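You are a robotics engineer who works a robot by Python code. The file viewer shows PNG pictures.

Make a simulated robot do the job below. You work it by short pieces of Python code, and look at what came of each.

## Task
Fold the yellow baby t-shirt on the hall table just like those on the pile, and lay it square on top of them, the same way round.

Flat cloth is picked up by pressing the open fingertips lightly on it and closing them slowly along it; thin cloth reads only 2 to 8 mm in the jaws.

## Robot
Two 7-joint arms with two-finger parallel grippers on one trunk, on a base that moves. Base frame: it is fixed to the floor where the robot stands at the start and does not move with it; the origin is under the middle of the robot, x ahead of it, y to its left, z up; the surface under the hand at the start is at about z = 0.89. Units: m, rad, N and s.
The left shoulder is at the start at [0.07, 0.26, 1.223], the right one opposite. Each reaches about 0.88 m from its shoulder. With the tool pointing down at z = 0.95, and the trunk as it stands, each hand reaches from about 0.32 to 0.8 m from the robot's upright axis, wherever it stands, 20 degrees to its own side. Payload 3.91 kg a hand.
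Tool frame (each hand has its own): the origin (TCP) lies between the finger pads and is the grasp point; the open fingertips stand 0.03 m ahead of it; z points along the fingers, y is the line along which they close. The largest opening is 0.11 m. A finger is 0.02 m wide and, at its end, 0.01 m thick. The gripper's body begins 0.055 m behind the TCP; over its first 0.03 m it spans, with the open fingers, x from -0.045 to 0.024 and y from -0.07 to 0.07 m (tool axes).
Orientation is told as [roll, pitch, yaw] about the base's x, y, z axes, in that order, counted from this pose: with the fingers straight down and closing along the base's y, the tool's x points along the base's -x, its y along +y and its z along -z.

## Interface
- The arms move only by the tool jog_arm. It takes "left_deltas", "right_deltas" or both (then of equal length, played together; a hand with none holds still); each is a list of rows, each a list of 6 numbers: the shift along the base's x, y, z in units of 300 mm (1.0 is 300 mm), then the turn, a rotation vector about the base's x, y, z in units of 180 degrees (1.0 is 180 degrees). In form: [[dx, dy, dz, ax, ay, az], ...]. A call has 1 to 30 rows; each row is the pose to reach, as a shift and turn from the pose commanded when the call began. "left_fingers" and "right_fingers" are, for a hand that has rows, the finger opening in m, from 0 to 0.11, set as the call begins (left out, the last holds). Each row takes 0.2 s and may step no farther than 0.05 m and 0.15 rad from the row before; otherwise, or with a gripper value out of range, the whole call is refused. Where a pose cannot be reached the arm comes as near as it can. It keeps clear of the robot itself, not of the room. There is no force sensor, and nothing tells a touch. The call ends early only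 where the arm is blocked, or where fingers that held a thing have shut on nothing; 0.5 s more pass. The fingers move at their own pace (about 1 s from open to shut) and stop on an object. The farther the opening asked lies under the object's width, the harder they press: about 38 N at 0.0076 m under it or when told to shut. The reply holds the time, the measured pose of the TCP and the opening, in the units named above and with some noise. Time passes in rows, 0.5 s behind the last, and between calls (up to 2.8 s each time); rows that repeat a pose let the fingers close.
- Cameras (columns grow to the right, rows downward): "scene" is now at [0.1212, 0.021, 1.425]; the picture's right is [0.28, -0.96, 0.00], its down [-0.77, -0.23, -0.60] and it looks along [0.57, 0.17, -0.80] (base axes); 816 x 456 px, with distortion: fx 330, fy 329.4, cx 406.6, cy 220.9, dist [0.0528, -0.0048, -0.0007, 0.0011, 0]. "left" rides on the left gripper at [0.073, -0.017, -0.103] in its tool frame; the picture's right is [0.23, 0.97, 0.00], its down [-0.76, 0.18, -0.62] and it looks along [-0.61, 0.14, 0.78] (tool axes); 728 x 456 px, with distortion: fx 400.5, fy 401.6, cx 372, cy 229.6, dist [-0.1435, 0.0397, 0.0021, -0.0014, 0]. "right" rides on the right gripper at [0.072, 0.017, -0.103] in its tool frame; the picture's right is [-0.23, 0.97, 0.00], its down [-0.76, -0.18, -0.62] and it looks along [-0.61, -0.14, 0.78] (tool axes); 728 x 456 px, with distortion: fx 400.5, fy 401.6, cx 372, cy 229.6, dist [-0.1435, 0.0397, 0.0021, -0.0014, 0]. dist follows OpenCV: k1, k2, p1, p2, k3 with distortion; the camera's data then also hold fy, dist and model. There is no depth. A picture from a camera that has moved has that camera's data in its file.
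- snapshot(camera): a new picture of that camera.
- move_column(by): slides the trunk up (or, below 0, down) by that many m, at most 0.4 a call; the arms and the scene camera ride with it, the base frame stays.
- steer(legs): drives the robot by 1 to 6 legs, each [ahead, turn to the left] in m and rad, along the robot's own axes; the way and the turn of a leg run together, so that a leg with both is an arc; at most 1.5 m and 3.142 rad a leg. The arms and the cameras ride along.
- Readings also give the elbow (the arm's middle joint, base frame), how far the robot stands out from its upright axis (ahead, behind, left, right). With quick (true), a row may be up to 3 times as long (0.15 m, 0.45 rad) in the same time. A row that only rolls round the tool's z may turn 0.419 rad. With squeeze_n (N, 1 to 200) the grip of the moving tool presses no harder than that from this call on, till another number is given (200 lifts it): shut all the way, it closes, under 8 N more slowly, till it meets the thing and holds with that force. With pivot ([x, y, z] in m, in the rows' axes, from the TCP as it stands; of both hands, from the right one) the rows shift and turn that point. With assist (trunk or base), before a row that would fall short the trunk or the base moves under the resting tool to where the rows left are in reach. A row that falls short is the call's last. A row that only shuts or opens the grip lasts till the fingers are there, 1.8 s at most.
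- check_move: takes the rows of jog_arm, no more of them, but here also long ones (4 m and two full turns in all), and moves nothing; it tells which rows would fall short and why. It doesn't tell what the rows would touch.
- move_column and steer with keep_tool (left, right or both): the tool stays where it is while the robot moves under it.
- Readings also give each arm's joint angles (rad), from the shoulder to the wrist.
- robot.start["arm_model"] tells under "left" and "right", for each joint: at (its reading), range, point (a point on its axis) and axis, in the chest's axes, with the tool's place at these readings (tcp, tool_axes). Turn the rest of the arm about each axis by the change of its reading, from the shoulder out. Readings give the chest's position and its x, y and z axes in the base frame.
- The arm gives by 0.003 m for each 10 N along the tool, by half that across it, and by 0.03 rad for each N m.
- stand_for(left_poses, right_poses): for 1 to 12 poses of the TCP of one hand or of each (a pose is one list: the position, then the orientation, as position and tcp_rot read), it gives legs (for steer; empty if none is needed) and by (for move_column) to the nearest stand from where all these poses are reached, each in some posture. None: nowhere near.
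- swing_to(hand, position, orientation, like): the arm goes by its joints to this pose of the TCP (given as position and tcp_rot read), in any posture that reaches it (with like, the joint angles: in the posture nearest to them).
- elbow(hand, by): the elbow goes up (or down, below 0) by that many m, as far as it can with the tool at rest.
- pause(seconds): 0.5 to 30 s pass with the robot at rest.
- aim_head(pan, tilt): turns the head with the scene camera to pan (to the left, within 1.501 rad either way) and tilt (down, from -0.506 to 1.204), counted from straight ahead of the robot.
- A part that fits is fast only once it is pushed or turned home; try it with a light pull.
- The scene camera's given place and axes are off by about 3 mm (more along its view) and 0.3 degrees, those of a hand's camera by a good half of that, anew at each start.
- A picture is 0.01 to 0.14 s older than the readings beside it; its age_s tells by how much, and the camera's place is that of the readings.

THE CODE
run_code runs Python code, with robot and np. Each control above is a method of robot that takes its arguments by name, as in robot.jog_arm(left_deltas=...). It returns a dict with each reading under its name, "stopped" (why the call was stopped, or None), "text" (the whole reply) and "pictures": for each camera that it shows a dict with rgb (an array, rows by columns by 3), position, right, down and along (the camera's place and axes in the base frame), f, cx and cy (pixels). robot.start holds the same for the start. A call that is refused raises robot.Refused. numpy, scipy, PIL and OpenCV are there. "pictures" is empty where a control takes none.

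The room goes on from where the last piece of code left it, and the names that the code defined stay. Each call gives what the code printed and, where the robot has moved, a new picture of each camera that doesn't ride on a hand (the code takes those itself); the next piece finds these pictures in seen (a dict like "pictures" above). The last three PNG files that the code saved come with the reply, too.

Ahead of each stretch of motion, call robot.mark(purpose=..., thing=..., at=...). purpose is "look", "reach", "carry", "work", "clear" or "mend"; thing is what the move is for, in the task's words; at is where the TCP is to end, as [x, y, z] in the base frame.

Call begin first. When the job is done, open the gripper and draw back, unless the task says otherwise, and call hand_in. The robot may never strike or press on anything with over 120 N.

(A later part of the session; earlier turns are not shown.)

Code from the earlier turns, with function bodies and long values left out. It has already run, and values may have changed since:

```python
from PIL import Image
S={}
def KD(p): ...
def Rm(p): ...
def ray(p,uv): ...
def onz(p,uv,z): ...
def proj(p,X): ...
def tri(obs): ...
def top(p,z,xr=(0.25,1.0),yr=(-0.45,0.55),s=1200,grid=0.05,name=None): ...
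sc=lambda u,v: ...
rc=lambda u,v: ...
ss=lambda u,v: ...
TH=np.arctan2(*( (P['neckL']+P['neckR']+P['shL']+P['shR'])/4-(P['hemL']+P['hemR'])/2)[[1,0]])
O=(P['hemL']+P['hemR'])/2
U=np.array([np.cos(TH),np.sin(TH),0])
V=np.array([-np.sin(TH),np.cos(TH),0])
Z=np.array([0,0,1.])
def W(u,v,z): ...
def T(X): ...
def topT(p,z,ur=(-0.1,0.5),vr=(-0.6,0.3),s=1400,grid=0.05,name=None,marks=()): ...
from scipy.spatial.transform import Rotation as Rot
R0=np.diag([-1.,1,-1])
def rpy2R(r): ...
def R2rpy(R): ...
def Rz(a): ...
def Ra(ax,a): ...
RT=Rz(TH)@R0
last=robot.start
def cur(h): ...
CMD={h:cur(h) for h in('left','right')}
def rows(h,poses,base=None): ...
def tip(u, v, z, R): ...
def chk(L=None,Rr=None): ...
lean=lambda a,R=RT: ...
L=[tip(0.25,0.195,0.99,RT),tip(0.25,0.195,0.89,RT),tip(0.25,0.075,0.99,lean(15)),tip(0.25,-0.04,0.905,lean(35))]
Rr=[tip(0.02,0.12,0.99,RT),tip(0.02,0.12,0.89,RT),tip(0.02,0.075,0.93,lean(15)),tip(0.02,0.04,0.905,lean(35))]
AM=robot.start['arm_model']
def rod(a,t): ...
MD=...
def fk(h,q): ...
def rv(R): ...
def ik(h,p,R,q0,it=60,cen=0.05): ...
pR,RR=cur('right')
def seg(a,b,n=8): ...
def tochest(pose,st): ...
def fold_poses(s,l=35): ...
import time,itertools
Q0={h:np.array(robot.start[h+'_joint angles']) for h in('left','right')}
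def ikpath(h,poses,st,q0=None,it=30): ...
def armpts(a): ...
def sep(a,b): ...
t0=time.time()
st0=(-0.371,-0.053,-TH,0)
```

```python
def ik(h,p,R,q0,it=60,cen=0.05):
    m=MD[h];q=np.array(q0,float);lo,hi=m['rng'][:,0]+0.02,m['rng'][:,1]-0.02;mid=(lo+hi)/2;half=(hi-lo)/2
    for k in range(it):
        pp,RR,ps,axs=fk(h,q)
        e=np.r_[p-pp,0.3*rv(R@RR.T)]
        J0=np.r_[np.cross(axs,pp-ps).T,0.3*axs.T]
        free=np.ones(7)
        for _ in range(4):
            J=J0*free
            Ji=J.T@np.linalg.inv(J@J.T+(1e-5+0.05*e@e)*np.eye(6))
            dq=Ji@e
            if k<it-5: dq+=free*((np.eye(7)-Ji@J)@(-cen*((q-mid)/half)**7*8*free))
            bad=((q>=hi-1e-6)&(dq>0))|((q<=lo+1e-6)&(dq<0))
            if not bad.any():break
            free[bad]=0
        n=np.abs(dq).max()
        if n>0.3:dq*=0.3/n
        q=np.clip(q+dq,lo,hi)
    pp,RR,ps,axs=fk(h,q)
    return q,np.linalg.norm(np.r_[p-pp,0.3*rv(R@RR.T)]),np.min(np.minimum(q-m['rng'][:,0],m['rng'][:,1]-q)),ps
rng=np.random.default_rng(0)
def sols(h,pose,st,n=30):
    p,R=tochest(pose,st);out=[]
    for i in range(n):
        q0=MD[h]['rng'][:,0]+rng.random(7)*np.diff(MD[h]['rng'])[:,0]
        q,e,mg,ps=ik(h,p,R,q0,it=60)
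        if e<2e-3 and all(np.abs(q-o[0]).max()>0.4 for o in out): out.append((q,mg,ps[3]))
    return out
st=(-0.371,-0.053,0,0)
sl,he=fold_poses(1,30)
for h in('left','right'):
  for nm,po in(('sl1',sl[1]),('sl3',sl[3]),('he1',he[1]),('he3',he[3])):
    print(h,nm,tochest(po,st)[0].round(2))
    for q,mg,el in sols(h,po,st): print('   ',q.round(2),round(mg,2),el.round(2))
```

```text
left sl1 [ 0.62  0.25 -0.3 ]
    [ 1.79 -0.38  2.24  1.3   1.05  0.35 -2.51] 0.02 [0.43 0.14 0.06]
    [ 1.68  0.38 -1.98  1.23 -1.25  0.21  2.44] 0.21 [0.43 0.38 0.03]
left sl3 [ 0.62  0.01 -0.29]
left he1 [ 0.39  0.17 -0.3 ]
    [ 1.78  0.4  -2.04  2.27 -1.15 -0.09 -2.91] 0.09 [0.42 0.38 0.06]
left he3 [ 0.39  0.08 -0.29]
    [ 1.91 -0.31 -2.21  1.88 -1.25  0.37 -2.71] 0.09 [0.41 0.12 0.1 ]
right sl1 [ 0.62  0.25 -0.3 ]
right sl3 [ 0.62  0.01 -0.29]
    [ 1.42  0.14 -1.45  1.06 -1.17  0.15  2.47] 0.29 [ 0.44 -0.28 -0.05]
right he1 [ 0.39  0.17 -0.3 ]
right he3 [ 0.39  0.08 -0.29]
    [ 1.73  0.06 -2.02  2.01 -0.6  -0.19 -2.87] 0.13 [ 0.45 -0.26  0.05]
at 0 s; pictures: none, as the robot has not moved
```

```python
def rodB(a,t):
    K=np.array([[0,-a[2],a[1]],[a[2],0,-a[0]],[-a[1],a[0],0]]);return np.eye(3)+np.sin(t)[:,None,None]*K+(1-np.cos(t))[:,None,None]*(K@K)
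def fkB(h,q):
    m=MD[h];N=len(q);R=np.tile(np.eye(3),(N,1,1));t=np.zeros((N,3));ps=[];axs=[]
    for i in range(7):
        ps.append(R@m['pt'][i]+t);axs.append(R@m['ax'][i])
        Ri=rodB(m['ax'][i],q[:,i]-m['at'][i]);t=t+np.einsum('nij,nj->ni',R,m['pt'][i]-Ri@m['pt'][i]);R=R@Ri
    return R@m['tcp']+t,R@m['R'],np.stack(ps,1),np.stack(axs,1)
def ikB(h,p,R,q0,it=40,cen=0.05):
    m=MD[h];q=q0.copy();lo,hi=m['rng'][:,0]+0.02,m['rng'][:,1]-0.02;mid=(lo+hi)/2;half=(hi-lo)/2
    lo=lo.copy()
    for k in range(it+1):
        pp,RR,ps,axs=fkB(h,q)
        e=np.c_[p-pp,0.3*Rot.from_matrix(R@RR.transpose(0,2,1)).as_rotvec()]
        if k==it:break
        J0=np.concatenate([np.cross(axs,pp[:,None]-ps),0.3*axs],2).transpose(0,2,1)
        free=np.ones_like(q)
        mg=np.minimum(q-m['rng'][:,0],m['rng'][:,1]-q)
        g=-np.sign(q-mid)*0.25*np.exp(-mg/0.2)
        for _ in range(2):
            J=J0*free[:,None];Jt=J.transpose(0,2,1)
            Ji=Jt@np.linalg.inv(J@Jt+(1e-5+0.05*(e*e).sum(1))[:,None,None]*np.eye(6))
            dq=np.einsum('nij,nj->ni',Ji,e)
            if k<it-4: dq+=free*np.einsum('nij,nj->ni',np.eye(7)-Ji@J,g*free)
            bad=((q>=hi-1e-6)&(dq>0))|((q<=lo+1e-6)&(dq<0));free[bad]=0
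        dq*=np.minimum(1,0.3/np.abs(dq).max(1).clip(1e-9))[:,None]
        q=np.clip(q+dq,lo,hi)
    mg=np.minimum(q-m['rng'][:,0],m['rng'][:,1]-q);mg[:,6]=9
    return q,np.linalg.norm(e,axis=1),mg.min(1),ps
for h in MD: MD[h]['rng0']=MD[h]['rng'].copy(); MD[h]['rng'][6]=[-9,9]
STS=np.array(list(itertools.product([-0.44,-0.37,-0.32],[-0.2,-0.12,-0.053,0.02,0.1],np.radians([-30,-22,-13,-6,0,6,13,22,30]),[-0.12,0,0.1])))
def tochestB(pose,S_):
    c=O+S_[:,:1]*U+S_[:,1:2]*V+(1.2227+S_[:,3:4])*Z
    Rb=Rot.from_rotvec((TH+S_[:,2:3])*Z).as_matrix().transpose(0,2,1)
    return np.einsum('nij,nj->ni',Rb,pose[0]-c),Rb@pose[1]
SEED={'left':np.array([1.7,0.3,-2.0,1.6,-1.1,0.2,2.4]),'right':np.array([1.7,0.1,-2.0,1.6,-0.8,0.1,-2.8])}
def score(h,poses,S_,seed=None):
    q=np.tile(SEED[h] if seed is None else seed,(len(S_),1));ms=[];qs=[]
    for i,po in enumerate(poses):
        p,R=tochestB(po,S_);q,e,mg,ps=ikB(h,p,R,q,it=35 if i==0 else 22)
        ms.append(np.where(e<0.002,mg,-e));qs.append(q)
    return np.array(ms).T,np.stack(qs,1)
t0=time.time();RES={}
for s in(1,-1):
    sl,he=fold_poses(s,25)
    for nm,po in(('sl',sl),('he',he)):
        for h in MD: RES[s,nm,h]=score(h,po[1:],STS)[0].min(1)
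print(time.time()-t0)
for s in(1,-1):
    for a,b in(('sl','he'),('he','sl')):
        m=np.minimum(RES[s,a,'left'],RES[s,b,'right']);print(s,'left=',a,(m>0.03).sum())
        for i in np.argsort(-m)[:8]: print('   ',STS[i].round(2),RES[s,a,'left'][i].round(2),RES[s,b,'right'][i].round(2))
```

```text
2.175158977508545
1 left= sl 0
    [-0.32  0.1  -0.38  0.  ] -0.03 -0.03
    [-0.32  0.02 -0.23  0.1 ] -0.03 -0.03
    [-0.32 -0.2   0.38  0.1 ] -0.03 -0.03
    [-0.32  0.1  -0.38  0.1 ] -0.03 -0.04
    [-0.32  0.02 -0.23  0.  ] -0.03 -0.04
    [-0.32  0.1  -0.38 -0.12] -0.04 -0.02
    [-0.37  0.02 -0.23  0.  ] -0.04 -0.04
    [-0.32  0.02 -0.23 -0.12] -0.03 -0.04
1 left= he 0
    [-0.32 -0.12  0.52 -0.12] -0.03 0.09
    [-0.32 -0.12  0.38 -0.12] 0.02 -0.03
    [-0.32 -0.12  0.38  0.  ] -0.02 -0.04
    [-0.32 -0.2   0.52 -0.12] 0.05 -0.04
    [-0.32  0.02  0.1  -0.12] -0.03 -0.04
    [-0.32 -0.05  0.38 -0.12] -0.04 0.1
    [-0.32  0.1  -0.1   0.  ] -0.04 -0.04
    [-0.37 -0.12  0.38 -0.12] -0.01 -0.04
-1 left= sl 0
    [-0.32  0.1  -0.38 -0.12] -0.02 -0.01
    [-0.32  0.02 -0.23 -0.12] -0.03 -0.03
    [-0.37  0.1  -0.38 -0.12] -0.03 -0.02
    [-0.32  0.1  -0.38  0.  ] -0.02 -0.03
    [-0.37  0.1  -0.38  0.  ] -0.03 -0.04
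    [-0.37  0.02 -0.23 -0.12] -0.03 -0.04
    [-0.32  0.1  -0.38  0.1 ] -0.03 -0.04
    [-0.32  0.1  -0.52 -0.12] 0.18 -0.04
-1 left= he 0
    [-0.32  0.02  0.1   0.  ] -0.03 -0.03
    [-0.32 -0.12  0.52 -0.12] -0.03 -0.02
    [-0.32 -0.12  0.52  0.1 ] -0.03 -0.04
    [-0.32  0.02  0.1  -0.12] -0.04 -0.04
    [-0.37  0.1  -0.1   0.1 ] -0.04 -0.03
    [-0.37  0.02  0.    0.1 ] 0.02 -0.04
    [-0.32 -0.05  0.23  0.  ] -0.02 -0.04
    [-0.32 -0.12  0.38  0.  ] -0.01 -0.04
at 0 s; pictures: none, as the robot has not moved
```

```python
def ori(l=0,pt=0,yaw=0): # l: body leans to -v ; pt: fingers point to +u
    return Ra(U,np.radians(l))@Ra(V,-np.radians(pt))@Rz(np.radians(yaw))@RT
print(T(O+ori(0,20)[:,2]))
def fp(s,l,pt,kind):
    if kind=='sl': return [tip(0.25,s*0.195,0.89,ori(0,pt)),tip(0.25,s*0.075,0.98,ori(s*l/2,pt)),tip(0.25,-s*0.03,0.905,ori(s*l,pt)),tip(0.25,-s*0.06,0.92,ori(s*l,pt))]
    return [tip(0.02,s*0.12,0.89,ori(0,pt)),tip(0.02,s*0.075,0.93,ori(s*l/2,pt)),tip(0.02,s*0.04,0.905,ori(s*l,pt)),tip(0.02,s*0.01,0.92,ori(s*l,pt))]
STS=np.array(list(itertools.product([-0.40,-0.371,-0.33],[-0.15,-0.1,-0.053,0,0.05,0.1],np.radians([-30,-24,-18,-13,-9,-5,0,5,9,13,18,24,30]),[-0.15,-0.07,0,0.1])))
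RES={};t0=time.time()
for s in(1,-1):
  for l in(0,12,22):
    for pt in(0,15):
      for nm in('sl','he'):
        for h in MD: RES[s,l,pt,nm,h]=score(h,fp(s,l,pt,nm),STS)[0].min(1)
print(time.time()-t0)
here=(STS[:,0]==-0.371)&(STS[:,1]==-0.053)
for s in(1,-1):
  for a,b in(('sl','he'),('he','sl')):
    for l in(0,12,22):
      for pt in (0,15):
        m=np.minimum(RES[s,l,pt,a,'left'],RES[s,l,pt,b,'right']);i=np.argmax(m);j=np.argmax(np.where(here,m,-9))
        print(s,'left=',a,'lean',l,'pt',pt,'n',(m>0.05).sum(),STS[i].round(2),m[i].round(2),'| here',STS[j,2:].round(2),m[j].round(2))
```

```text
[ 3.42020143e-01  1.65484407e-17 -9.39692621e-01]
29.52354073524475
1 left= sl lean 0 pt 0 n 10 [-0.33  0.1  -0.23 -0.15] 0.11 | here [ 0.09 -0.15] -0.01
1 left= sl lean 0 pt 15 n 10 [-0.4   0.1  -0.23 -0.15] 0.09 | here [ 0.16 -0.15] 0.03
1 left= sl lean 12 pt 0 n 0 [-0.33  0.1  -0.31 -0.07] 0.02 | here [ 0.   -0.07] -0.02
1 left= sl lean 12 pt 15 n 0 [-0.37  0.1  -0.23  0.1 ] 0.03 | here [0.16 0.1 ] -0.01
1 left= sl lean 22 pt 0 n 0 [-0.33  0.1  -0.42  0.  ] -0.03 | here [0.09 0.1 ] -0.04
1 left= sl lean 22 pt 15 n 0 [-0.37  0.05 -0.16  0.1 ] 0.02 | here [0.16 0.1 ] -0.02
1 left= he lean 0 pt 0 n 21 [-0.33 -0.1   0.52 -0.15] 0.15 | here [ 0.52 -0.15] 0.04
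1 left= he lean 0 pt 15 n 43 [-0.33 -0.1   0.52 -0.15] 0.2 | here [ 0.42 -0.15] 0.17
1 left= he lean 12 pt 0 n 0 [-0.33 -0.1   0.52 -0.15] 0.03 | here [ 0.42 -0.15] -0.02
1 left= he lean 12 pt 15 n 1 [-0.33 -0.1   0.52 -0.15] 0.07 | here [ 0.42 -0.15] 0.02
1 left= he lean 22 pt 0 n 0 [-0.33 -0.1   0.42 -0.15] -0.01 | here [ 0.31 -0.15] -0.02
1 left= he lean 22 pt 15 n 0 [-0.33 -0.1   0.42 -0.15] 0.02 | here [ 0.31 -0.07] -0.03
-1 left= sl lean 0 pt 0 n 22 [-0.33  0.05 -0.42 -0.15] 0.16 | here [-0.23 -0.15] 0.07
-1 left= sl lean 0 pt 15 n 47 [-0.33  0.1  -0.52 -0.15] 0.2 | here [-0.16 -0.15] 0.11
-1 left= sl lean 12 pt 0 n 0 [-0.33  0.1  -0.52 -0.15] 0.03 | here [-0.16 -0.15] -0.02
-1 left= sl lean 12 pt 15 n 1 [-0.33  0.1  -0.52 -0.15] 0.07 | here [-0.09 -0.15] -0.0
-1 left= sl lean 22 pt 0 n 0 [-0.33  0.1  -0.42 -0.15] -0.01 | here [-0.09 -0.15] -0.03
-1 left= sl lean 22 pt 15 n 0 [-0.33  0.1  -0.42 -0.15] 0.02 | here [-0.09 -0.15] -0.03
-1 left= he lean 0 pt 0 n 14 [-0.33 -0.15  0.31 -0.07] 0.11 | here [ 0.16 -0.15] 0.05
-1 left= he lean 0 pt 15 n 23 [-0.33 -0.15  0.31 -0.15] 0.14 | here [ 0.09 -0.15] 0.08
-1 left= he lean 12 pt 0 n 0 [-0.33 -0.15  0.42 -0.07] 0.02 | here [ 0.23 -0.07] -0.01
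-1 left= he lean 12 pt 15 n 1 [-0.33 -0.15  0.42 -0.15] 0.07 | here [0.09 0.1 ] 0.02
-1 left= he lean 22 pt 0 n 0 [-0.33 -0.1   0.42  0.  ] -0.03 | here [0.31 0.1 ] -0.03
-1 left= he lean 22 pt 15 n 0 [-0.37 -0.05  0.16  0.1 ] 0.02 | here [0.16 0.1 ] 0.02
at 0 s; pictures: none, as the robot has not moved
```

```python
f=lambda L:[list(p)+list(R2rpy(R)) for p,R in L]
for s in(1,-1):
  for ls,lh,pts_,pth in[(25,0,15,0),(25,0,15,15),(25,10,15,0),(25,10,15,15),(25,0,0,0),(0,0,0,0),(0,20,15,15),(0,20,0,0)]:
    sl=fp(s,ls,pts_,'sl');he=fp(s,lh,pth,'he')
    o=[]
    for a,b in((sl,he),(he,sl)):
        r=robot.stand_for(left_poses=f(a),right_poses=f(b));o.append((r['legs'],r['by']))
    print(s,(ls,lh,pts_,pth),'Lsleeve',o[0],' Rsleeve',o[1])
```

```text
1 (25, 0, 15, 0) Lsleeve (None, None)  Rsleeve ([[0.0, -0.464], [0.1677, 0.0], [0.0, 1.511]], 0.1)
1 (25, 0, 15, 15) Lsleeve (None, None)  Rsleeve ([[0.15, 0.0], [0.0, 1.047]], 0.2)
1 (25, 10, 15, 0) Lsleeve (None, None)  Rsleeve (None, None)
1 (25, 10, 15, 15) Lsleeve (None, None)  Rsleeve ([[0.15, 0.0], [0.0, 1.047]], 0.2)
1 (25, 0, 0, 0) Lsleeve (None, None)  Rsleeve ([[0.225, 0.0], [0.0, 1.047]], 0.2)
1 (0, 0, 0, 0) Lsleeve ([[0.0, 0.785], [0.1061, 0.0], [0.0, -0.524]], -0.1)  Rsleeve ([[0.225, 0.0], [0.0, 1.047]], 0.2)
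1 (0, 20, 15, 15) Lsleeve ([[0.0, -1.571], [-0.15, 0.0], [0.0, 1.571]], -0.3)  Rsleeve ([[0.225, 0.0], [0.0, 1.047]], 0.2)
1 (0, 20, 0, 0) Lsleeve ([[0.0, 0.785], [0.1061, 0.0], [0.0, -0.524]], -0.1)  Rsleeve (None, None)
-1 (25, 0, 15, 0) Lsleeve ([[0.0, -0.785], [0.1061, 0.0], [0.0, 1.047]], -0.1)  Rsleeve ([[0.0, -0.321], [0.2372, 0.0], [0.0, 1.368]], 0.2)
-1 (25, 0, 15, 15) Lsleeve ([], 0.1)  Rsleeve ([[0.225, 0.0], [0.0, 1.047]], 0.2)
-1 (25, 10, 15, 0) Lsleeve ([[0.0, 0.785], [0.1061, 0.0], [0.0, -0.785]], 0.1)  Rsleeve ([[0.0, -0.321], [0.2372, 0.0], [0.0, 1.368]], 0.2)
-1 (25, 10, 15, 15) Lsleeve ([[0.0, -1.571], [-0.075, 0.0], [0.0, 1.571]], 0.1)  Rsleeve ([[0.225, 0.0], [0.0, 1.047]], 0.2)
-1 (25, 0, 0, 0) Lsleeve ([[0.075, 0.0]], -0.3)  Rsleeve ([[0.0, -0.321], [0.2372, 0.0], [0.0, 1.368]], 0.2)
-1 (0, 0, 0, 0) Lsleeve ([[0.075, 0.0]], -0.3)  Rsleeve ([[0.3, 0.0], [0.0, 0.524]], 0.2)
-1 (0, 20, 15, 15) Lsleeve (None, None)  Rsleeve ([[0.15, 0.0], [0.0, 0.524]], 0.2)
-1 (0, 20, 0, 0) Lsleeve (None, None)  Rsleeve ([[0.225, 0.0], [0.0, 0.524]], 0.2)
at 0 s; pictures: scene
```

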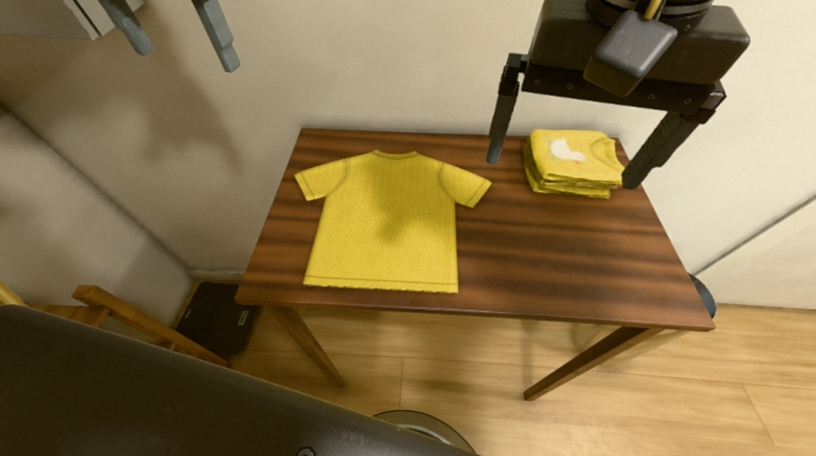

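```python
def emu(poses,st,now=None):
    now=now or st0
    c=W(now[0],now[1],1.2227+now[3]);Rb=Rz(TH+now[2])
    out=[]
    for po in poses:
        p,R=tochest(po,st);out.append((c+Rb@p,Rb@R))
    return out
def ok(h,poses,st):
    r=robot.stand_for(**{h+'_poses':f(emu(poses,st))});return r['legs']==[] and not r['by']
t0=time.time()
for s,hs,hh,hds in((-1,'left','right',[-13.26,-8]),(1,'right','left',[20,26,32])):
  for hd in hds:
    for dz in(-0.1,0,0.1,0.18):
      st=(-0.371,-0.053,np.radians(hd),dz);o=[]
      for pt in(0,15):
        a=fp(s,25,pt,'sl');b=fp(s,0,pt,'he')
        ma=score(hs,a,np.array([st]))[0].min();mb=score(hh,b,np.array([st]))[0].min()
        o.append('pt%d far %.2f %s near %.2f %s'%(pt,ma,ok(hs,a,st) if ma>-0.01 else '-',mb,ok(hh,b,st) if mb>-0.01 else '-'))
      print(s,hd,dz,' | '.join(o),round(time.time()-t0))
```

```text
-1 -13.26 -0.1 pt0 far 0.12 False near 0.04 False | pt15 far 0.23 False near 0.02 False 1
-1 -13.26 0 pt0 far 0.11 False near 0.02 False | pt15 far 0.24 False near -0.00 False 1
-1 -13.26 0.1 pt0 far 0.02 False near 0.02 False | pt15 far 0.21 False near -0.00 True 2
-1 -13.26 0.18 pt0 far -0.06 - near 0.02 True | pt15 far 0.11 False near 0.02 False 3
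-1 -8 -0.1 pt0 far -0.01 - near 0.13 False | pt15 far 0.09 False near 0.08 False 3
-1 -8 0 pt0 far -0.02 - near 0.09 False | pt15 far 0.09 False near 0.03 False 4
-1 -8 0.1 pt0 far -0.03 - near 0.08 True | pt15 far 0.03 False near 0.03 True 4
-1 -8 0.18 pt0 far -0.04 - near 0.09 True | pt15 far 0.10 False near 0.07 True 5
1 20 -0.1 pt0 far -0.01 - near 0.19 False | pt15 far 0.05 False near 0.18 False 6
1 20 0 pt0 far -0.02 - near 0.15 False | pt15 far 0.04 False near 0.13 False 6
1 20 0.1 pt0 far -0.03 - near 0.14 True | pt15 far -0.01 - near 0.13 False 7
1 20 0.18 pt0 far -0.05 - near 0.14 True | pt15 far -0.03 - near 0.17 True 7
1 26 -0.1 pt0 far 0.12 False near 0.09 False | pt15 far 0.24 False near 0.11 False 8
1 26 0 pt0 far 0.13 False near 0.05 False | pt15 far 0.25 False near 0.06 False 8
1 26 0.1 pt0 far -0.11 - near 0.04 True | pt15 far 0.20 False near 0.06 False 9
1 26 0.18 pt0 far -0.09 - near 0.04 True | pt15 far 0.02 False near 0.11 True 10
1 32 -0.1 pt0 far 0.29 False near -0.02 - | pt15 far 0.32 True near 0.03 False 10
1 32 0 pt0 far 0.34 False near -0.10 - | pt15 far 0.33 False near 0.02 False 11
1 32 0.1 pt0 far 0.30 False near -0.03 - | pt15 far 0.36 False near 0.02 True 12
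1 32 0.18 pt0 far -0.01 False near -0.01 False | pt15 far 0.32 False near 0.04 True 12
at 0 s; pictures: scene
```

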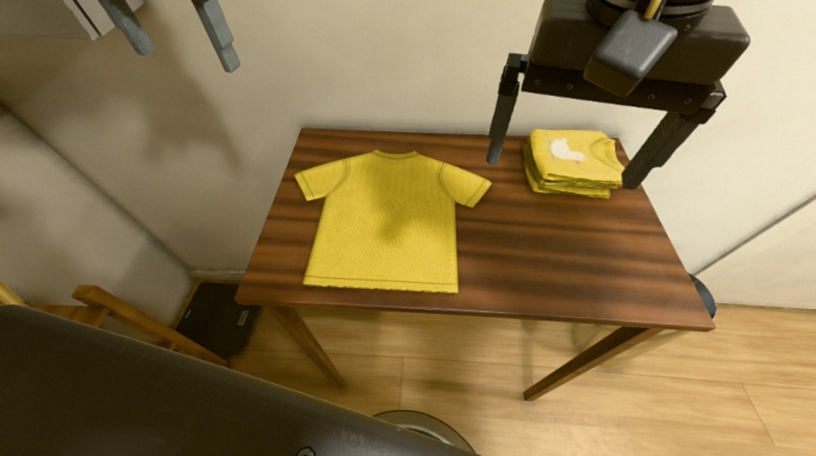

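```python
Mi=np.diag([1.,-1,1])
def chkemu(h,poses,st,verbose=False):
    e=emu(poses,st)
    if h=='left': e=[(Mi@p,Mi@R@Mi) for p,R in e]
    r=robot.check_move(right_deltas=rows('right',e))
    return r['text'].replace('with assist the robot looks for a place from which the rows are in reach','').replace('right hand','')[:170]
def fp2(s,l,pt,kind,yaw=0):
    o=lambda a:ori(s*a,pt,yaw)
    if kind=='sl': return [tip(0.25,s*0.195,0.97,o(0)),tip(0.25,s*0.195,0.89,o(0)),tip(0.25,s*0.075,0.98,o(l/2)),tip(0.25,-s*0.03,0.905,o(l)),tip(0.25,-s*0.07,0.92,o(l))]
    return [tip(0.025,s*0.12,0.97,o(0)),tip(0.025,s*0.12,0.89,o(0)),tip(0.025,s*0.075,0.93,o(l/2)),tip(0.025,s*0.04,0.905,o(l)),tip(0.025,s*0.0,0.91,o(l))]
for hd in(-13.26,-8):
  for dz in(0,0.06,0.12):
    st=(-0.371,-0.053,np.radians(hd),dz)
    for pt in(0,15):
        print(hd,dz,pt)
        m,q=score('left',fp2(-1,25,pt,'sl'),np.array([st]));print('   far ',m.round(2),q[0,:,6].round(2),chkemu('left',fp2(-1,25,pt,'sl'),st))
        m,q=score('right',fp2(-1,0,pt,'he'),np.array([st]));print('   near',m.round(2),q[0,:,6].round(2),chkemu('right',fp2(-1,0,pt,'he'),st))
```

```text
-13.26 0 0
   far  [[0.13 0.11 0.45 0.59 0.58]] [2.96 2.92 3.01 2.77 2.71]  would fall short: row 4, 5 (row 4: joint 3, 7 at its end (1 is at the shoulder); short by 0.111 m and 0.175 rad; another posture of the arm reaches the last pose; )
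   near [[ 0.28  0.26  0.17  0.07 -0.01]] [-2.92 -2.97 -2.92 -2.94 -3.06] every row is in reach
-13.26 0 15
   far  [[0.24 0.23 0.46 0.61 0.63]] [3.16 3.11 3.19 2.87 2.81]  would fall short: row 4, 5 (row 4: joint 3, 7 at its end (1 is at the shoulder); short by 0.069 m and 0.105 rad; another posture of the arm reaches the last pose; )
   near [[ 0.24  0.21  0.12  0.03 -0.02]] [-2.71 -2.75 -2.7  -2.73 -2.79] every row is in reach
-13.26 0.06 0
   far  [[0.12 0.07 0.46 0.61 0.63]] [2.93 2.9  2.97 2.69 2.63]  would fall short: row 2, 4, 5 (row 2: joint 3, 7 at its end (1 is at the shoulder); short by 0.06 m and 0.0 rad; another posture of the arm reaches the last pose; )
   near [[ 0.26  0.25  0.15  0.07 -0.01]] [-2.95 -3.04 -2.98 -3.02 -3.13]  would fall short: row 5 (row 5: joint 2, 7 at its end (1 is at the shoulder); short by 0.01 m and 0.0 rad; the last pose is in reach with the trunk moved by -0.05 m; )
-13.26 0.06 15
   far  [[0.24 0.22 0.47 0.64 0.7 ]] [3.12 3.02 3.13 2.77 2.7 ]  would fall short: row 4, 5 (row 4: joint 3, 7 at its end (1 is at the shoulder); short by 0.088 m and 0.14 rad; another posture of the arm reaches the last pose; )
   near [[ 0.21  0.21  0.1   0.03 -0.02]] [-2.73 -2.83 -2.76 -2.8  -2.88] every row is in reach
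-13.26 0.12 0
   far  [[ 0.09 -0.    0.47  0.65  0.68]] [2.9  2.93 2.89 2.6  2.55]  would fall short: row 1, 2, 3, 4, 5 (row 1: joint 3, 7 at its end (1 is at the shoulder); short by 0.014 m and 0.0 rad; another posture of the arm reaches the last pose;
   near [[ 0.25  0.25  0.15  0.07 -0.01]] [-3.02 -3.15 -3.07 -3.13 -3.26]  would fall short: row 5 (row 5: joint 2, 7 at its end (1 is at the shoulder); short by 0.032 m and 0.0 rad; another posture of the arm reaches the last pose; )
-13.26 0.12 15
   far  [[0.23 0.19 0.48 0.69 0.74]] [3.03 2.87 3.04 2.64 2.59]  would fall short: row 4, 5 (row 4: joint 3, 7 at its end (1 is at the shoulder); short by 0.107 m and 0.175 rad; another posture of the arm reaches the last pose; )
   near [[ 0.21  0.23  0.11  0.05 -0.  ]] [-2.8  -2.96 -2.85 -2.92 -3.04] every row is in reach
-8 0 0
   far  [[-0.01 -0.02  0.44  0.55  0.59]] [3.24 3.19 3.   2.76 2.69]  would fall short: row 1, 2, 4, 5 (row 1: joint 2, 3, 7 at its end (1 is at the shoulder); short by 0.018 m and 0.0 rad; another posture of the arm reaches the last pose;
   near [[0.37 0.34 0.25 0.16 0.07]] [-2.84 -2.88 -2.83 -2.84 -2.86] every row is in reach
-8 0 15
   far  [[0.09 0.09 0.46 0.63 0.66]] [3.04 2.98 3.12 2.85 2.79]  would fall short: row 4, 5 (row 4: joint 3, 7 at its end (1 is at the shoulder); short by 0.067 m and 0.105 rad; another posture of the arm reaches the last pose; )
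   near [[0.3  0.26 0.18 0.09 0.02]] [-2.61 -2.64 -2.6  -2.62 -2.66] every row is in reach
-8 0.06 0
   far  [[-0.01 -0.02  0.46  0.56  0.61]] [3.21 3.14 2.96 2.69 2.62]  would fall short: row 1, 2, 3, 4, 5 (row 1: joint 2, 3, 7 at its end (1 is at the shoulder); short by 0.026 m and 0.0 rad; another posture of the arm reaches the last po
   near [[0.35 0.34 0.24 0.15 0.06]] [-2.87 -2.96 -2.89 -2.92 -2.93] every row is in reach
-8 0.06 15
   far  [[0.09 0.06 0.45 0.67 0.71]] [2.99 2.86 3.06 2.74 2.68]  would fall short: row 4, 5 (row 4: joint 3, 7 at its end (1 is at the shoulder); short by 0.086 m and 0.14 rad; another posture of the arm reaches the last pose; )
   near [[0.27 0.26 0.16 0.09 0.02]] [-2.63 -2.72 -2.65 -2.69 -2.73] every row is in reach
-8 0.12 0
   far  [[-0.02 -0.03  0.48  0.58  0.63]] [3.16 3.08 2.9  2.6  2.54]  would fall short: row 1, 2, 3, 4, 5 (row 1: joint 2, 3, 7 at its end (1 is at the shoulder); short by 0.044 m and 0.017 rad; another posture of the arm reaches the last 
   near [[0.34 0.34 0.23 0.15 0.06]] [-2.93 -3.06 -2.97 -3.02 -3.04] every row is in reach
-8 0.12 15
   far  [[0.08 0.05 0.3  0.71 0.7 ]] [2.88 2.23 2.86 2.54 2.51]  would fall short: row 2, 4, 5 (row 2: joint 2, 3, 7 at its end (1 is at the shoulder); short by 0.051 m and 0.0 rad; another posture of the arm reaches the last pose; )
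   near [[0.26 0.29 0.17 0.1  0.02]] [-2.69 -2.85 -2.74 -2.8  -2.83] every row is in reach
at 0 s; pictures: scene
```

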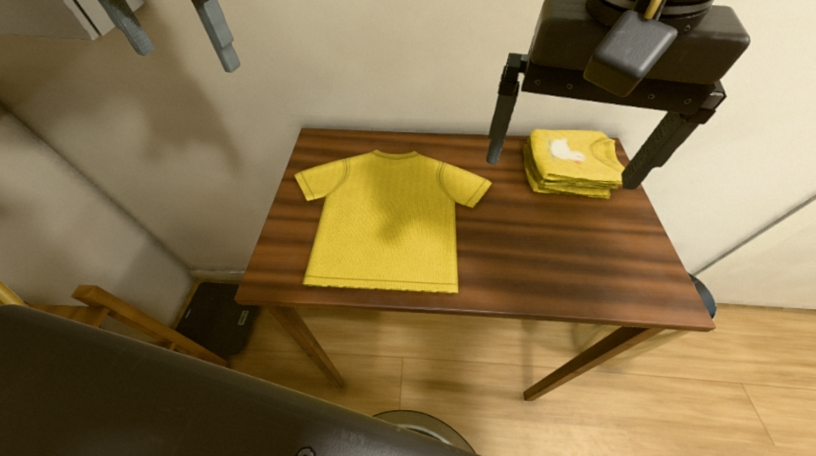

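```python
def chkflip(h,poses,st):
    e=emu(poses,st)
    if h=='left': e=[(Mi@p,Mi@R@Mi) for p,R in e]
    p0,R0_=CMD['right'];pm=np.array([0.5,-0.15,1.1])
    outs=[]
    for sg in(SG,):
        r=robot.check_move(right_deltas=rows('right',[(pm,Rz(sg*np.pi/2)@R0_)]+e))
        outs.append(r['text'].replace('with assist the robot looks for a place from which the rows are in reach','').replace('right hand','')[:150])
    return outs
# sign of the yaw that takes the right joint 7 toward zero
q=Q0['right'].copy();q[6]+=0.5;print(R2rpy(fk('right',q)[1]));SG=np.sign(R2rpy(fk('right',q)[1])[2])
for hd,s,hs,hh in((-13.26,-1,'left','right'),(24,1,'right','left'),(27,1,'right','left')):
  for dz in(-0.05,0,0.05):
    st=(-0.371,-0.053,np.radians(hd),dz)
    for pt in(0,8):
        print(hd,dz,pt,'far',chkflip(hs,fp2(s,28,pt,'sl',180),st))
    for l in (0,10):
        print(hd,dz,'near lean',l,'flip',chkflip(hh,fp2(s,l,0,'he',180),st),'unflip',chkemu(hh,fp2(s,l,0,'he'),st))
```

```text
all short: row 2, 3, 4, 5, 6 (row 2: joint 3, 7 at its end (1 is at the shoulder); short by 0.135 m and 2.95 rad; another posture of the arm r']
-13.26 -0.05 8 far [' would fall short: row 2, 3, 4, 5, 6 (row 2: joint 3, 7 at its end (1 is at the shoulder); short by 0.134 m and 2.95 rad; another posture of the arm r']
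-13.26 -0.05 near lean 0 flip ['every row is in reach'] unflip every row is in reach
-13.26 -0.05 near lean 10 flip [' would fall short: row 6 (row 6: joint 2, 5 at its end (1 is at the shoulder); short by 0.043 m and 0.0 rad; no clear posture reaches the last pose fr'] unflip  would fall short: row 4, 5 (row 4: the arm would meet the robot's body; short by 0.02 m and 0.035 rad; no clear posture reaches the last pose from here; it does with the
-13.26 0 0 far [' would fall short: row 2, 3, 4, 5, 6 (row 2: joint 3, 7 at its end (1 is at the shoulder); short by 0.146 m and 2.932 rad; another posture of the arm ']
-13.26 0 8 far [' would fall short: row 2, 3, 4, 5, 6 (row 2: joint 3, 7 at its end (1 is at the shoulder); short by 0.146 m and 2.95 rad; another posture of the arm r']
-13.26 0 near lean 0 flip ['every row is in reach'] unflip every row is in reach
-13.26 0 near lean 10 flip [' would fall short: row 5, 6 (row 5: joint 2, 5 at its end (1 is at the shoulder); short by 0.006 m and 0.017 rad; no clear posture reaches the last po'] unflip  would fall short: row 4, 5 (row 4: joint 2, 7 at its end (1 is at the shoulder); short by 0.008 m and 0.017 rad; no clear posture reaches the last pose from here; it doe
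-13.26 0.05 0 far [' would fall short: row 2, 3, 4, 5, 6 (row 2: joint 3, 7 at its end (1 is at the shoulder); short by 0.164 m and 2.932 rad; another posture of the arm ']
-13.26 0.05 8 far [' would fall short: row 2, 3, 4, 5, 6 (row 2: joint 3, 7 at its end (1 is at the shoulder); short by 0.163 m and 2.95 rad; another posture of the arm r']
-13.26 0.05 near lean 0 flip ['every row is in reach'] unflip  would fall short: row 5 (row 5: joint 2, 7 at its end (1 is at the shoulder); short by 0.006 m and 0.0 rad; the last pose is in reach with the trunk moved by -0.05 m; )
-13.26 0.05 near lean 10 flip [' would fall short: row 5, 6 (row 5: joint 2, 5 at its end (1 is at the shoulder); short by 0.008 m and 0.017 rad; no clear posture reaches the last po'] unflip  would fall short: row 4, 5 (row 4: joint 2, 7 at its end (1 is at the shoulder); short by 0.015 m and 0.035 rad; no clear posture reaches the last pose from here; it doe
24 -0.05 0 far [' would fall short: row 2, 3, 4, 5, 6 (row 2: joint 3, 7 at its end (1 is at the shoulder); short by 0.14 m and 2.793 rad; another posture of the arm r']
24 -0.05 8 far [' would fall short: row 2, 3, 4, 5, 6 (row 2: joint 3, 7 at its end (1 is at the shoulder); short by 0.14 m and 2.81 rad; another posture of the arm re']
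24 -0.05 near lean 0 flip ['every row is in reach'] unflip  would fall short: row 2, 5 (row 2: the arm would meet the robot's body; short by 0.076 m and 0.0 rad; the last pose is in reach with the trunk moved by 0.1 m; )
24 -0.05 near lean 10 flip [' would fall short: row 6 (row 6: joint 2, 5 at its end (1 is at the shoulder); short by 0.011 m and 0.0 rad; no clear posture reaches the last pose fr'] unflip  would fall short: row 2, 3, 4, 5 (row 2: the arm would meet the robot's body; short by 0.076 m and 0.0 rad; no clear posture reaches the last pose from here; it does wit
24 0 0 far [' would fall short: row 2, 3, 4, 5, 6 (row 2: joint 3, 7 at its end (1 is at the shoulder); short by 0.151 m and 2.793 rad; another posture of the arm ']
24 0 8 far [' would fall short: row 2, 3, 4, 5, 6 (row 2: joint 3, 7 at its end (1 is at the shoulder); short by 0.15 m and 2.81 rad; another posture of the arm re']
24 0 near lean 0 flip ['every row is in reach'] unflip  would fall short: row 1, 2, 3, 4, 5 (row 1: the arm would meet the robot's body; short by 0.005 m and 0.0 rad; the last pose is in reach with the trunk moved by 0.05 m; 
24 0 near lean 10 flip [' would fall short: row 6 (row 6: joint 2, 5 at its end (1 is at the shoulder); short by 0.016 m and 0.0 rad; no clear posture reaches the last pose fr'] unflip  would fall short: row 1, 2, 3, 4, 5 (row 1: the arm would meet the robot's body; short by 0.005 m and 0.0 rad; no clear posture reaches the last pose from here; it does 
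24 0.05 0 far [' would fall short: row 2, 3, 4, 5, 6 (row 2: joint 3, 7 at its end (1 is at the shoulder); short by 0.167 m and 2.793 rad; another posture of the arm ']
24 0.05 8 far [' would fall short: row 2, 3, 4, 5, 6 (row 2: joint 3, 7 at its end (1 is at the shoulder); short by 0.167 m and 2.81 rad; another posture of the arm r']
24 0.05 near lean 0 flip ['every row is in reach'] unflip  would fall short: row 1, 2, 3, 4, 5 (row 1: the arm would meet the robot's body; short by 0.01 m and 0.017 rad; another posture of the arm reaches the last pose; )
24 0.05 near lean 10 flip [' would fall short: row 6 (row 6: joint 2, 5 at its end (1 is at the shoulder); short by 0.02 m and 0.0 rad; no clear posture reaches the last pose fro'] unflip  would fall short: row 1, 2, 3, 4, 5 (row 1: the arm would meet the robot's body; short by 0.01 m and 0.017 rad; no clear posture reaches the last pose from here; it does
27 -0.05 0 far [' would fall short: row 2, 3, 4, 5, 6 (row 2: joint 3, 7 at its end (1 is at the shoulder); short by 0.127 m and 2.775 rad; another posture of the arm ']
27 -0.05 8 far [' would fall short: row 2, 3, 4, 5, 6 (row 2: joint 3, 7 at its end (1 is at the shoulder); short by 0.127 m and 2.775 rad; another posture of the arm ']
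27 -0.05 near lean 0 flip ['every row is in reach'] unflip  would fall short: row 1, 2, 3, 4, 5 (row 1: the arm would meet the robot's body; short by 0.016 m and 0.035 rad; another posture of the arm reaches the last pose; )
27 -0.05 near lean 10 flip [' would fall short: row 6 (row 6: joint 2, 5 at its end (1 is at the shoulder); short by 0.032 m and 0.0 rad; no clear posture reaches the last pose fr'] unflip  would fall short: row 1, 2, 3, 4, 5 (row 1: the arm would meet the robot's body; short by 0.016 m and 0.035 rad; no clear posture reaches the last pose from here; it doe
27 0 0 far [' would fall short: row 2, 3, 4, 5, 6 (row 2: joint 3, 7 at its end (1 is at the shoulder); short by 0.139 m and 2.758 rad; another posture of the arm ']
27 0 8 far [' would fall short: row 2, 3, 4, 5, 6 (row 2: joint 3, 7 at its end (1 is at the shoulder); short by 0.138 m and 2.775 rad; another posture of the arm ']
27 0 near lean 0 flip ['every row is in reach'] unflip  would fall short: row 1, 2, 3, 4, 5 (row 1: the arm would meet the robot's body; short by 0.024 m and 0.052 rad; another posture of the arm reaches the last pose; )
27 0 near lean 10 flip [' would fall short: row 6 (row 6: joint 2, 5 at its end (1 is at the shoulder); short by 0.038 m and 0.0 rad; no clear posture reaches the last pose fr'] unflip  would fall short: row 1, 2, 3, 4, 5 (row 1: the arm would meet the robot's body; short by 0.024 m and 0.052 rad; no clear posture reaches the last pose from here; it doe
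27 0.05 0 far [' would fall short: row 2, 3, 4, 5, 6 (row 2: joint 3, 7 at its end (1 is at the shoulder); short by 0.157 m and 2.758 rad; another posture of the arm ']
27 0.05 8 far [' would fall short: row 2, 3, 4, 5, 6 (row 2: joint 3, 7 at its end (1 is at the shoulder); short by 0.156 m and 2.775 rad; another posture of the arm ']
27 0.05 near lean 0 flip ['every row is in reach'] unflip  would fall short: row 1, 2, 3, 4, 5 (row 1: the arm would meet the robot's body; short by 0.032 m and 0.052 rad; another posture of the arm reaches the last pose; )
27 0.05 near lean 10 flip [' would fall short: row 6 (row 6: joint 2, 5 at its end (1 is at the shoulder); short by 0.041 m and 0.0 rad; no clear posture reaches the last pose fr'] unflip  would fall short: row 1, 2, 3, 4, 5 (row 1: the arm would meet the robot's body; short by 0.032 m and 0.052 rad; no clear posture reaches the last pose from here; it doe
at 0 s; pictures: scene
```

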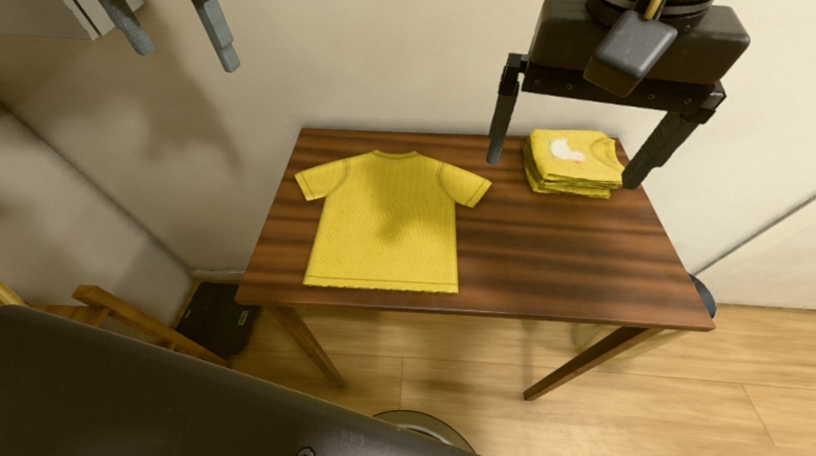

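```python
def rows(h,poses,base=None):
    p0,Rr=base or CMD[h];out=[];prev=np.zeros(3)
    for p,R in poses:
        r=Rot.from_matrix(R@Rr.T).as_rotvec();n=np.linalg.norm(r)
        if n>1.5:
            alt=r*(n-2*np.pi)/n
            if np.linalg.norm(alt-prev)<np.linalg.norm(r-prev): r=alt
        prev=r;out.append([float(x) for x in list((np.array(p)-p0)/0.3)+list(r/np.pi)])
    return out
print(SG)
for hd,s,hs,hh in((-13.26,-1,'left','right'),(24,1,'right','left'),(27,1,'right','left')):
  for dz in(-0.05,0,0.05):
    st=(-0.371,-0.053,np.radians(hd),dz)
    for pt in(0,8):
        print(hd,dz,pt,'far',chkflip(hs,fp2(s,28,pt,'sl',180),st))
```

```text
-1.0
-13.26 -0.05 0 far ['every row is in reach']
-13.26 -0.05 8 far ['every row is in reach']
-13.26 0 0 far ['every row is in reach']
-13.26 0 8 far ['every row is in reach']
-13.26 0.05 0 far ['every row is in reach']
-13.26 0.05 8 far ['every row is in reach']
24 -0.05 0 far ['every row is in reach']
24 -0.05 8 far ['every row is in reach']
24 0 0 far ['every row is in reach']
24 0 8 far ['every row is in reach']
24 0.05 0 far [' would fall short: row 3 (row 3: joint 3 at its end (1 is at the shoulder); short by 0.03 m and 0.0 rad; another posture of the arm reaches the last p']
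24 0.05 8 far ['every row is in reach']
27 -0.05 0 far ['every row is in reach']
27 -0.05 8 far ['every row is in reach']
27 0 0 far ['every row is in reach']
27 0 8 far ['every row is in reach']
27 0.05 0 far ['every row is in reach']
27 0.05 8 far ['every row is in reach']
at 0 s; pictures: scene
```

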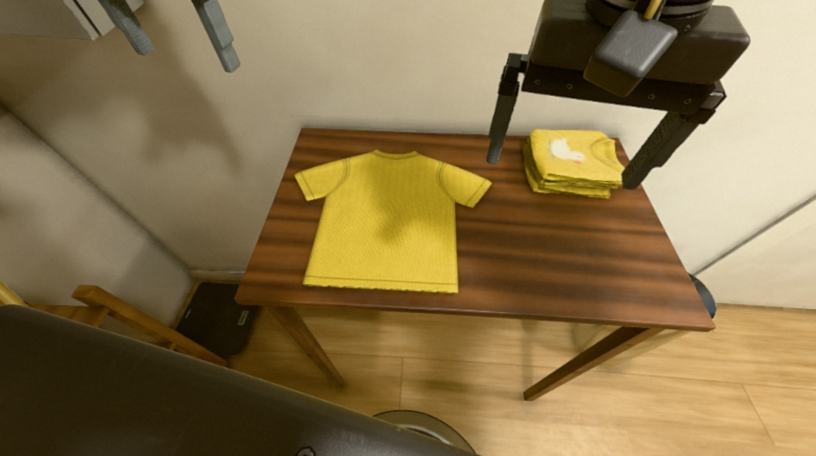

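```python
stH=np.array([st0])
sl=fp2(-1,28,0,'sl',180);he=fp2(-1,0,0,'he',180)
SEED={'left':np.array([1.7,0.3,-2.0,1.6,-1.1,0.2,-0.6]),'right':np.array([1.7,0.1,-2.0,1.6,-0.8,0.1,0.3])}
mL,qL=score('left',sl,stH);mR,qR=score('right',he,stH)
C0=np.array([0,0,1.2227])
def skel(h,q):
    p,R,ps,_=fk(h,q);return np.vstack([ps[1],ps[3],ps[4],ps[5],p])+C0
def dens(s): return np.vstack([seg(s[i],s[i+1]) for i in range(len(s)-1)])
for i in range(5):
    a,b=skel('left',qL[0,i]),skel('right',qR[0,i])
    print(qL[0,i].round(2),a[1].round(2),qR[0,i].round(2),b[1].round(2),np.linalg.norm(dens(a)[:,None]-dens(b)[None],axis=2).min().round(3))
for tgt in [(0.10,0.15,1.2),(0.12,0.05,1.17),(0.2,-0.1,1.13),(0.25,-0.195,1.10)]:
    po=tip(*tgt,ori(0,0,180));m,q=score('left',[po],stH);q=q[0,0]
    print(tgt,q.round(2),m.round(2))
    for t in np.linspace(0,1,7):
        qq=Q0['left']+(q-Q0['left'])*t;s_=skel('left',qq);print('    tcp',s_[-1].round(2),'T',T(s_[-1]).round(2),'elbow',s_[1].round(2))
```

```text
[ 1.85 -0.27 -2.32  0.81 -1.11  0.75 -0.18] [0.42 0.14 1.3 ] [ 2.03 -0.12 -1.96  1.92 -1.    0.28  0.22] [ 0.41 -0.19  1.38] 0.117
[ 1.68 -0.29 -2.31  0.71 -1.09  0.63 -0.22] [0.43 0.13 1.24] [ 1.82 -0.14 -2.02  1.86 -1.04  0.11  0.17] [ 0.43 -0.18  1.3 ] 0.11
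[ 1.88  0.33 -2.02  1.46 -1.    0.37 -0.13] [0.42 0.36 1.32] [ 1.9  -0.24 -1.95  1.79 -1.06  0.22  0.22] [ 0.41 -0.14  1.33] 0.225
[ 1.67  0.74 -1.96  1.62 -0.8   0.26 -0.39] [0.37 0.49 1.24] [ 1.82 -0.33 -1.94  1.68 -1.1   0.19  0.2 ] [ 0.41 -0.11  1.3 ] 0.24
[ 1.69  0.83 -1.93  1.64 -0.86  0.3  -0.46] [0.35 0.52 1.25] [ 1.62 -0.38 -1.68  1.49 -1.45  0.06  0.09] [ 0.41 -0.09  1.24] 0.24
(0.1, 0.15, 1.2) [ 2.71  0.66 -2.25  2.07 -1.28  0.79 -0.12] [[0.18]]
    tcp [0.44 0.4  1.23] T [0.15 0.23 1.23] elbow [0.21 0.49 1.49]
    tcp [0.37 0.51 1.23] T [0.1  0.36 1.23] elbow [0.07 0.57 1.44]
    tcp [0.34 0.51 1.16] T [0.08 0.37 1.16] elbow [0.04 0.63 1.32]
    tcp [0.38 0.43 1.12] T [0.1  0.28 1.12] elbow [0.1  0.64 1.23]
    tcp [0.41 0.32 1.13] T [0.11 0.17 1.13] elbow [0.21 0.61 1.25]
    tcp [0.42 0.27 1.17] T [0.1  0.12 1.17] elbow [0.27 0.55 1.36]
    tcp [0.41 0.31 1.23] T [0.1  0.15 1.23] elbow [0.22 0.47 1.5 ]
(0.12, 0.05, 1.17) [ 2.53  0.45 -2.16  1.98 -1.14  0.73  0.09] [[0.33]]
    tcp [0.44 0.4  1.23] T [0.15 0.23 1.23] elbow [0.21 0.49 1.49]
    tcp [0.38 0.51 1.22] T [0.11 0.36 1.22] elbow [0.08 0.58 1.43]
    tcp [0.37 0.51 1.14] T [0.1  0.35 1.14] elbow [0.06 0.63 1.3 ]
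    tcp [0.42 0.4  1.1 ] T [0.13 0.24 1.1 ] elbow [0.14 0.63 1.21]
    tcp [0.45 0.27 1.12] T [0.13 0.11 1.12] elbow [0.26 0.59 1.23]
    tcp [0.45 0.2  1.15] T [0.11 0.03 1.15] elbow [0.33 0.51 1.35]
    tcp [0.45 0.21 1.2 ] T [0.12 0.05 1.2 ] elbow [0.29 0.4  1.5 ]
(0.2, -0.1, 1.13) [ 2.28  0.04 -2.21  1.41 -1.09  0.8  -0.01] [[0.36]]
    tcp [0.44 0.4  1.23] T [0.15 0.23 1.23] elbow [0.21 0.49 1.49]
    tcp [0.39 0.53 1.2 ] T [0.13 0.37 1.2 ] elbow [0.09 0.59 1.4 ]
    tcp [0.4  0.52 1.1 ] T [0.14 0.36 1.1 ] elbow [0.09 0.64 1.25]
    tcp [0.48 0.38 1.04] T [0.18 0.21 1.04] elbow [0.2  0.61 1.16]
    tcp [0.52 0.21 1.06] T [0.19 0.03 1.06] elbow [0.34 0.52 1.18]
    tcp [0.53 0.1  1.09] T [ 0.17 -0.08  1.09] elbow [0.41 0.39 1.31]
    tcp [0.57 0.09 1.16] T [ 0.2  -0.1   1.16] elbow [0.37 0.25 1.46]
(0.25, -0.195, 1.1) [ 2.11 -0.33 -2.52  0.8  -0.99  1.12 -0.11] [[0.04]]
    tcp [0.44 0.4  1.23] T [0.15 0.23 1.23] elbow [0.21 0.49 1.49]
    tcp [0.4  0.54 1.18] T [0.14 0.39 1.18] elbow [0.1  0.6  1.38]
    tcp [0.42 0.53 1.03] T [0.15 0.37 1.03] elbow [0.11 0.64 1.21]
    tcp [0.5  0.36 0.95] T [0.19 0.18 0.95] elbow [0.24 0.58 1.1 ]
    tcp [0.55 0.16 0.95] T [ 0.2  -0.02  0.95] elbow [0.39 0.45 1.13]
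    tcp [0.58 0.05 1.  ] T [ 0.2  -0.14  1.  ] elbow [0.45 0.28 1.26]
    tcp [0.64 0.   1.13] T [ 0.25 -0.19  1.13] elbow [0.39 0.12 1.38]
at 0 s; pictures: none, as the robot has not moved
```

```python
for hd in(-13.26,-16):
 for dz in(0,0.06,0.12):
  st=np.array([(-0.371,-0.053,np.radians(hd),dz)])
  for pf in(0,10,18):
    o=[]
    for pn in(0,10):
        mL,qL=score('left',fp2(-1,28,pf,'sl',180),st);mR,qR=score('right',fp2(-1,0,pn,'he',180),st)
        d=[np.linalg.norm(dens(skel('left',qL[0,i]))[:,None]-dens(skel('right',qR[0,i]))[None],axis=2).min() for i in range(5)]
        o.append('pn%d mL %.2f mR %.2f d %.3f'%(pn,mL.min(),mR.min(),min(d)))
    print(hd,dz,pf,' | '.join(o))
print(skel('left',qL[0,1]).round(2),skel('right',qR[0,1]).round(2))
```

```text
-13.26 0 0 pn0 mL 0.11 mR -0.01 d 0.110 | pn10 mL 0.11 mR -0.01 d 0.138
-13.26 0 10 pn0 mL 0.21 mR -0.01 d 0.123 | pn10 mL 0.21 mR -0.01 d 0.155
-13.26 0 18 pn0 mL 0.24 mR -0.01 d 0.116 | pn10 mL 0.24 mR -0.01 d 0.149
-13.26 0.06 0 pn0 mL 0.07 mR -0.01 d 0.095 | pn10 mL 0.07 mR -0.01 d 0.121
-13.26 0.06 10 pn0 mL 0.19 mR -0.01 d 0.116 | pn10 mL 0.19 mR -0.01 d 0.147
-13.26 0.06 18 pn0 mL 0.23 mR -0.01 d 0.112 | pn10 mL 0.23 mR -0.01 d 0.143
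-13.26 0.12 0 pn0 mL -0.00 mR -0.01 d 0.078 | pn10 mL -0.00 mR 0.02 d 0.103
-13.26 0.12 10 pn0 mL 0.14 mR -0.01 d 0.101 | pn10 mL 0.14 mR 0.02 d 0.129
-13.26 0.12 18 pn0 mL 0.21 mR -0.01 d 0.104 | pn10 mL 0.21 mR 0.02 d 0.133
-16 0 0 pn0 mL 0.22 mR -0.03 d 0.132 | pn10 mL 0.22 mR -0.10 d 0.161
-16 0 10 pn0 mL 0.29 mR -0.03 d 0.136 | pn10 mL 0.29 mR -0.10 d 0.167
-16 0 18 pn0 mL 0.31 mR -0.03 d 0.124 | pn10 mL 0.31 mR -0.10 d 0.158
-16 0.06 0 pn0 mL 0.18 mR -0.04 d 0.120 | pn10 mL 0.18 mR -0.10 d 0.148
-16 0.06 10 pn0 mL 0.27 mR -0.04 d 0.130 | pn10 mL 0.27 mR -0.10 d 0.161
-16 0.06 18 pn0 mL 0.30 mR -0.04 d 0.121 | pn10 mL 0.30 mR -0.10 d 0.154
-16 0.12 0 pn0 mL 0.11 mR -0.02 d 0.096 | pn10 mL 0.11 mR -0.08 d 0.123
-16 0.12 10 pn0 mL 0.24 mR -0.02 d 0.118 | pn10 mL 0.24 mR -0.08 d 0.149
-16 0.12 18 pn0 mL 0.29 mR -0.02 d 0.113 | pn10 mL 0.29 mR -0.08 d 0.145
[[0.07 0.26 1.22]
 [0.44 0.19 1.15]
 [0.56 0.02 1.06]
 [0.57 0.02 0.98]
 [0.63 0.03 0.8 ]] [[ 0.07 -0.26  1.22]
 [ 0.43 -0.16  1.17]
 [ 0.38  0.04  1.06]
 [ 0.36  0.03  0.99]
 [ 0.39  0.04  0.8 ]]
at 0 s; pictures: none, as the robot has not moved
```

```python
from scipy.spatial.transform import Slerp
from scipy.interpolate import PchipInterpolator
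def path(h,way,n,tk=None,ease=True,start=None):
    """smooth path from the commanded pose through the way poses, n rows"""
    p0,Rr=start or CMD[h]
    rw=np.array(rows(h,way,(p0,Rr)));rw=np.vstack([np.zeros(6),rw])
    if tk is None:
        d=np.maximum(np.linalg.norm(np.diff(rw[:,:3],axis=0),axis=1)*0.3/0.05,np.linalg.norm(np.diff(rw[:,3:],axis=0),axis=1)*np.pi/0.15)+1e-4
        tk=np.r_[0,np.cumsum(d)]/d.sum()
    else: tk=np.r_[0,tk]
    t=np.linspace(0,1,n+1)[1:]
    if ease: t=t-0.6*np.sin(2*np.pi*t)/(2*np.pi)*float(ease)
    x=PchipInterpolator(tk,rw,axis=0)(t)
    return [(p0+r[:3]*0.3,Rot.from_rotvec(r[3:]*np.pi).as_matrix()@Rr) for r in x]
def report(r):
    global last
    last=r
    s='t=%.1f stopped=%s'%(r['clock'],r['stopped'])
    for h in('left','right'):
        p,R=cur(h);tp=T(p+0.03*R[:,2])
        s+='\n  %s tipT %s w %.4f err_mm %s rot_err %.3f q %s'%(h,tp.round(4),r[h+'_width'],((T(p)-T(CMD[h][0]))*1000).round(1),np.linalg.norm(rv(R@CMD[h][1].T)),np.round(r[h+'_joint angles'],2))
    print(s)
def play(L=None,Rr=None,lf=None,rf=None,check=True,**kw):
    a={}
    if L: a['left_deltas']=rows('left',L)
    if Rr: a['right_deltas']=rows('right',Rr)
    if check:
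        c=robot.check_move(**a)
        if 'short' in c['text']: raise RuntimeError(c['text'])
    if lf is not None:a['left_fingers']=lf
    if rf is not None:a['right_fingers']=rf
    r=robot.jog_arm(**a,**kw)
    if L:CMD['left']=L[-1]
    if Rr:CMD['right']=Rr[-1]
    report(r)
    if r['stopped']: print(r['text'])
    return r
def snap(c): return robot.snapshot(camera=c)['pictures'][c]
def save(p,name,box=None,k=1):
    im=p['rgb'] if box is None else p['rgb'][box[1]:box[3],box[0]:box[2]]
    Image.fromarray(im).resize((int(im.shape[1]*k),int(im.shape[0]*k)),Image.BICUBIC).save(name)
RN=ori(0,6,180);RF=ori(0,10,180)
tgt=tip(0.025,-0.118,0.975,RN)
pm=(CMD['right'][0]+tgt[0])/2
Rr=path('right',[(pm,Rz(-1.45)@CMD['right'][1]),tgt],26,ease=0.4)
robot.mark(purpose='reach',thing='yellow baby t-shirt, right hem corner',at=[float(x) for x in tgt[0]])
r=play(Rr=Rr,rf=0.04)
A1={c:snap(c) for c in('scene','right')}
save(A1['right'],'r.png',k=1.6);save(A1['scene'],'s.png',(500,110,660,220),8)
```

```text
t=5.8 stopped=None
  left tipT [0.1521 0.2311 1.2021] w 0.1100 err_mm [ 0.2  0.4 -0.3] rot_err 0.000 q [-0.39  2.45  0.62  1.86 -1.34  0.77  2.4 ]
  right tipT [ 0.0253 -0.1182  0.9749] w 0.0399 err_mm [ 0.3 -0.1 -0.1] rot_err 0.002 q [ 2.11 -0.15 -2.01  2.   -0.92  0.18  0.32]
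at 6 s; pictures: scene, r.png, s.png
```

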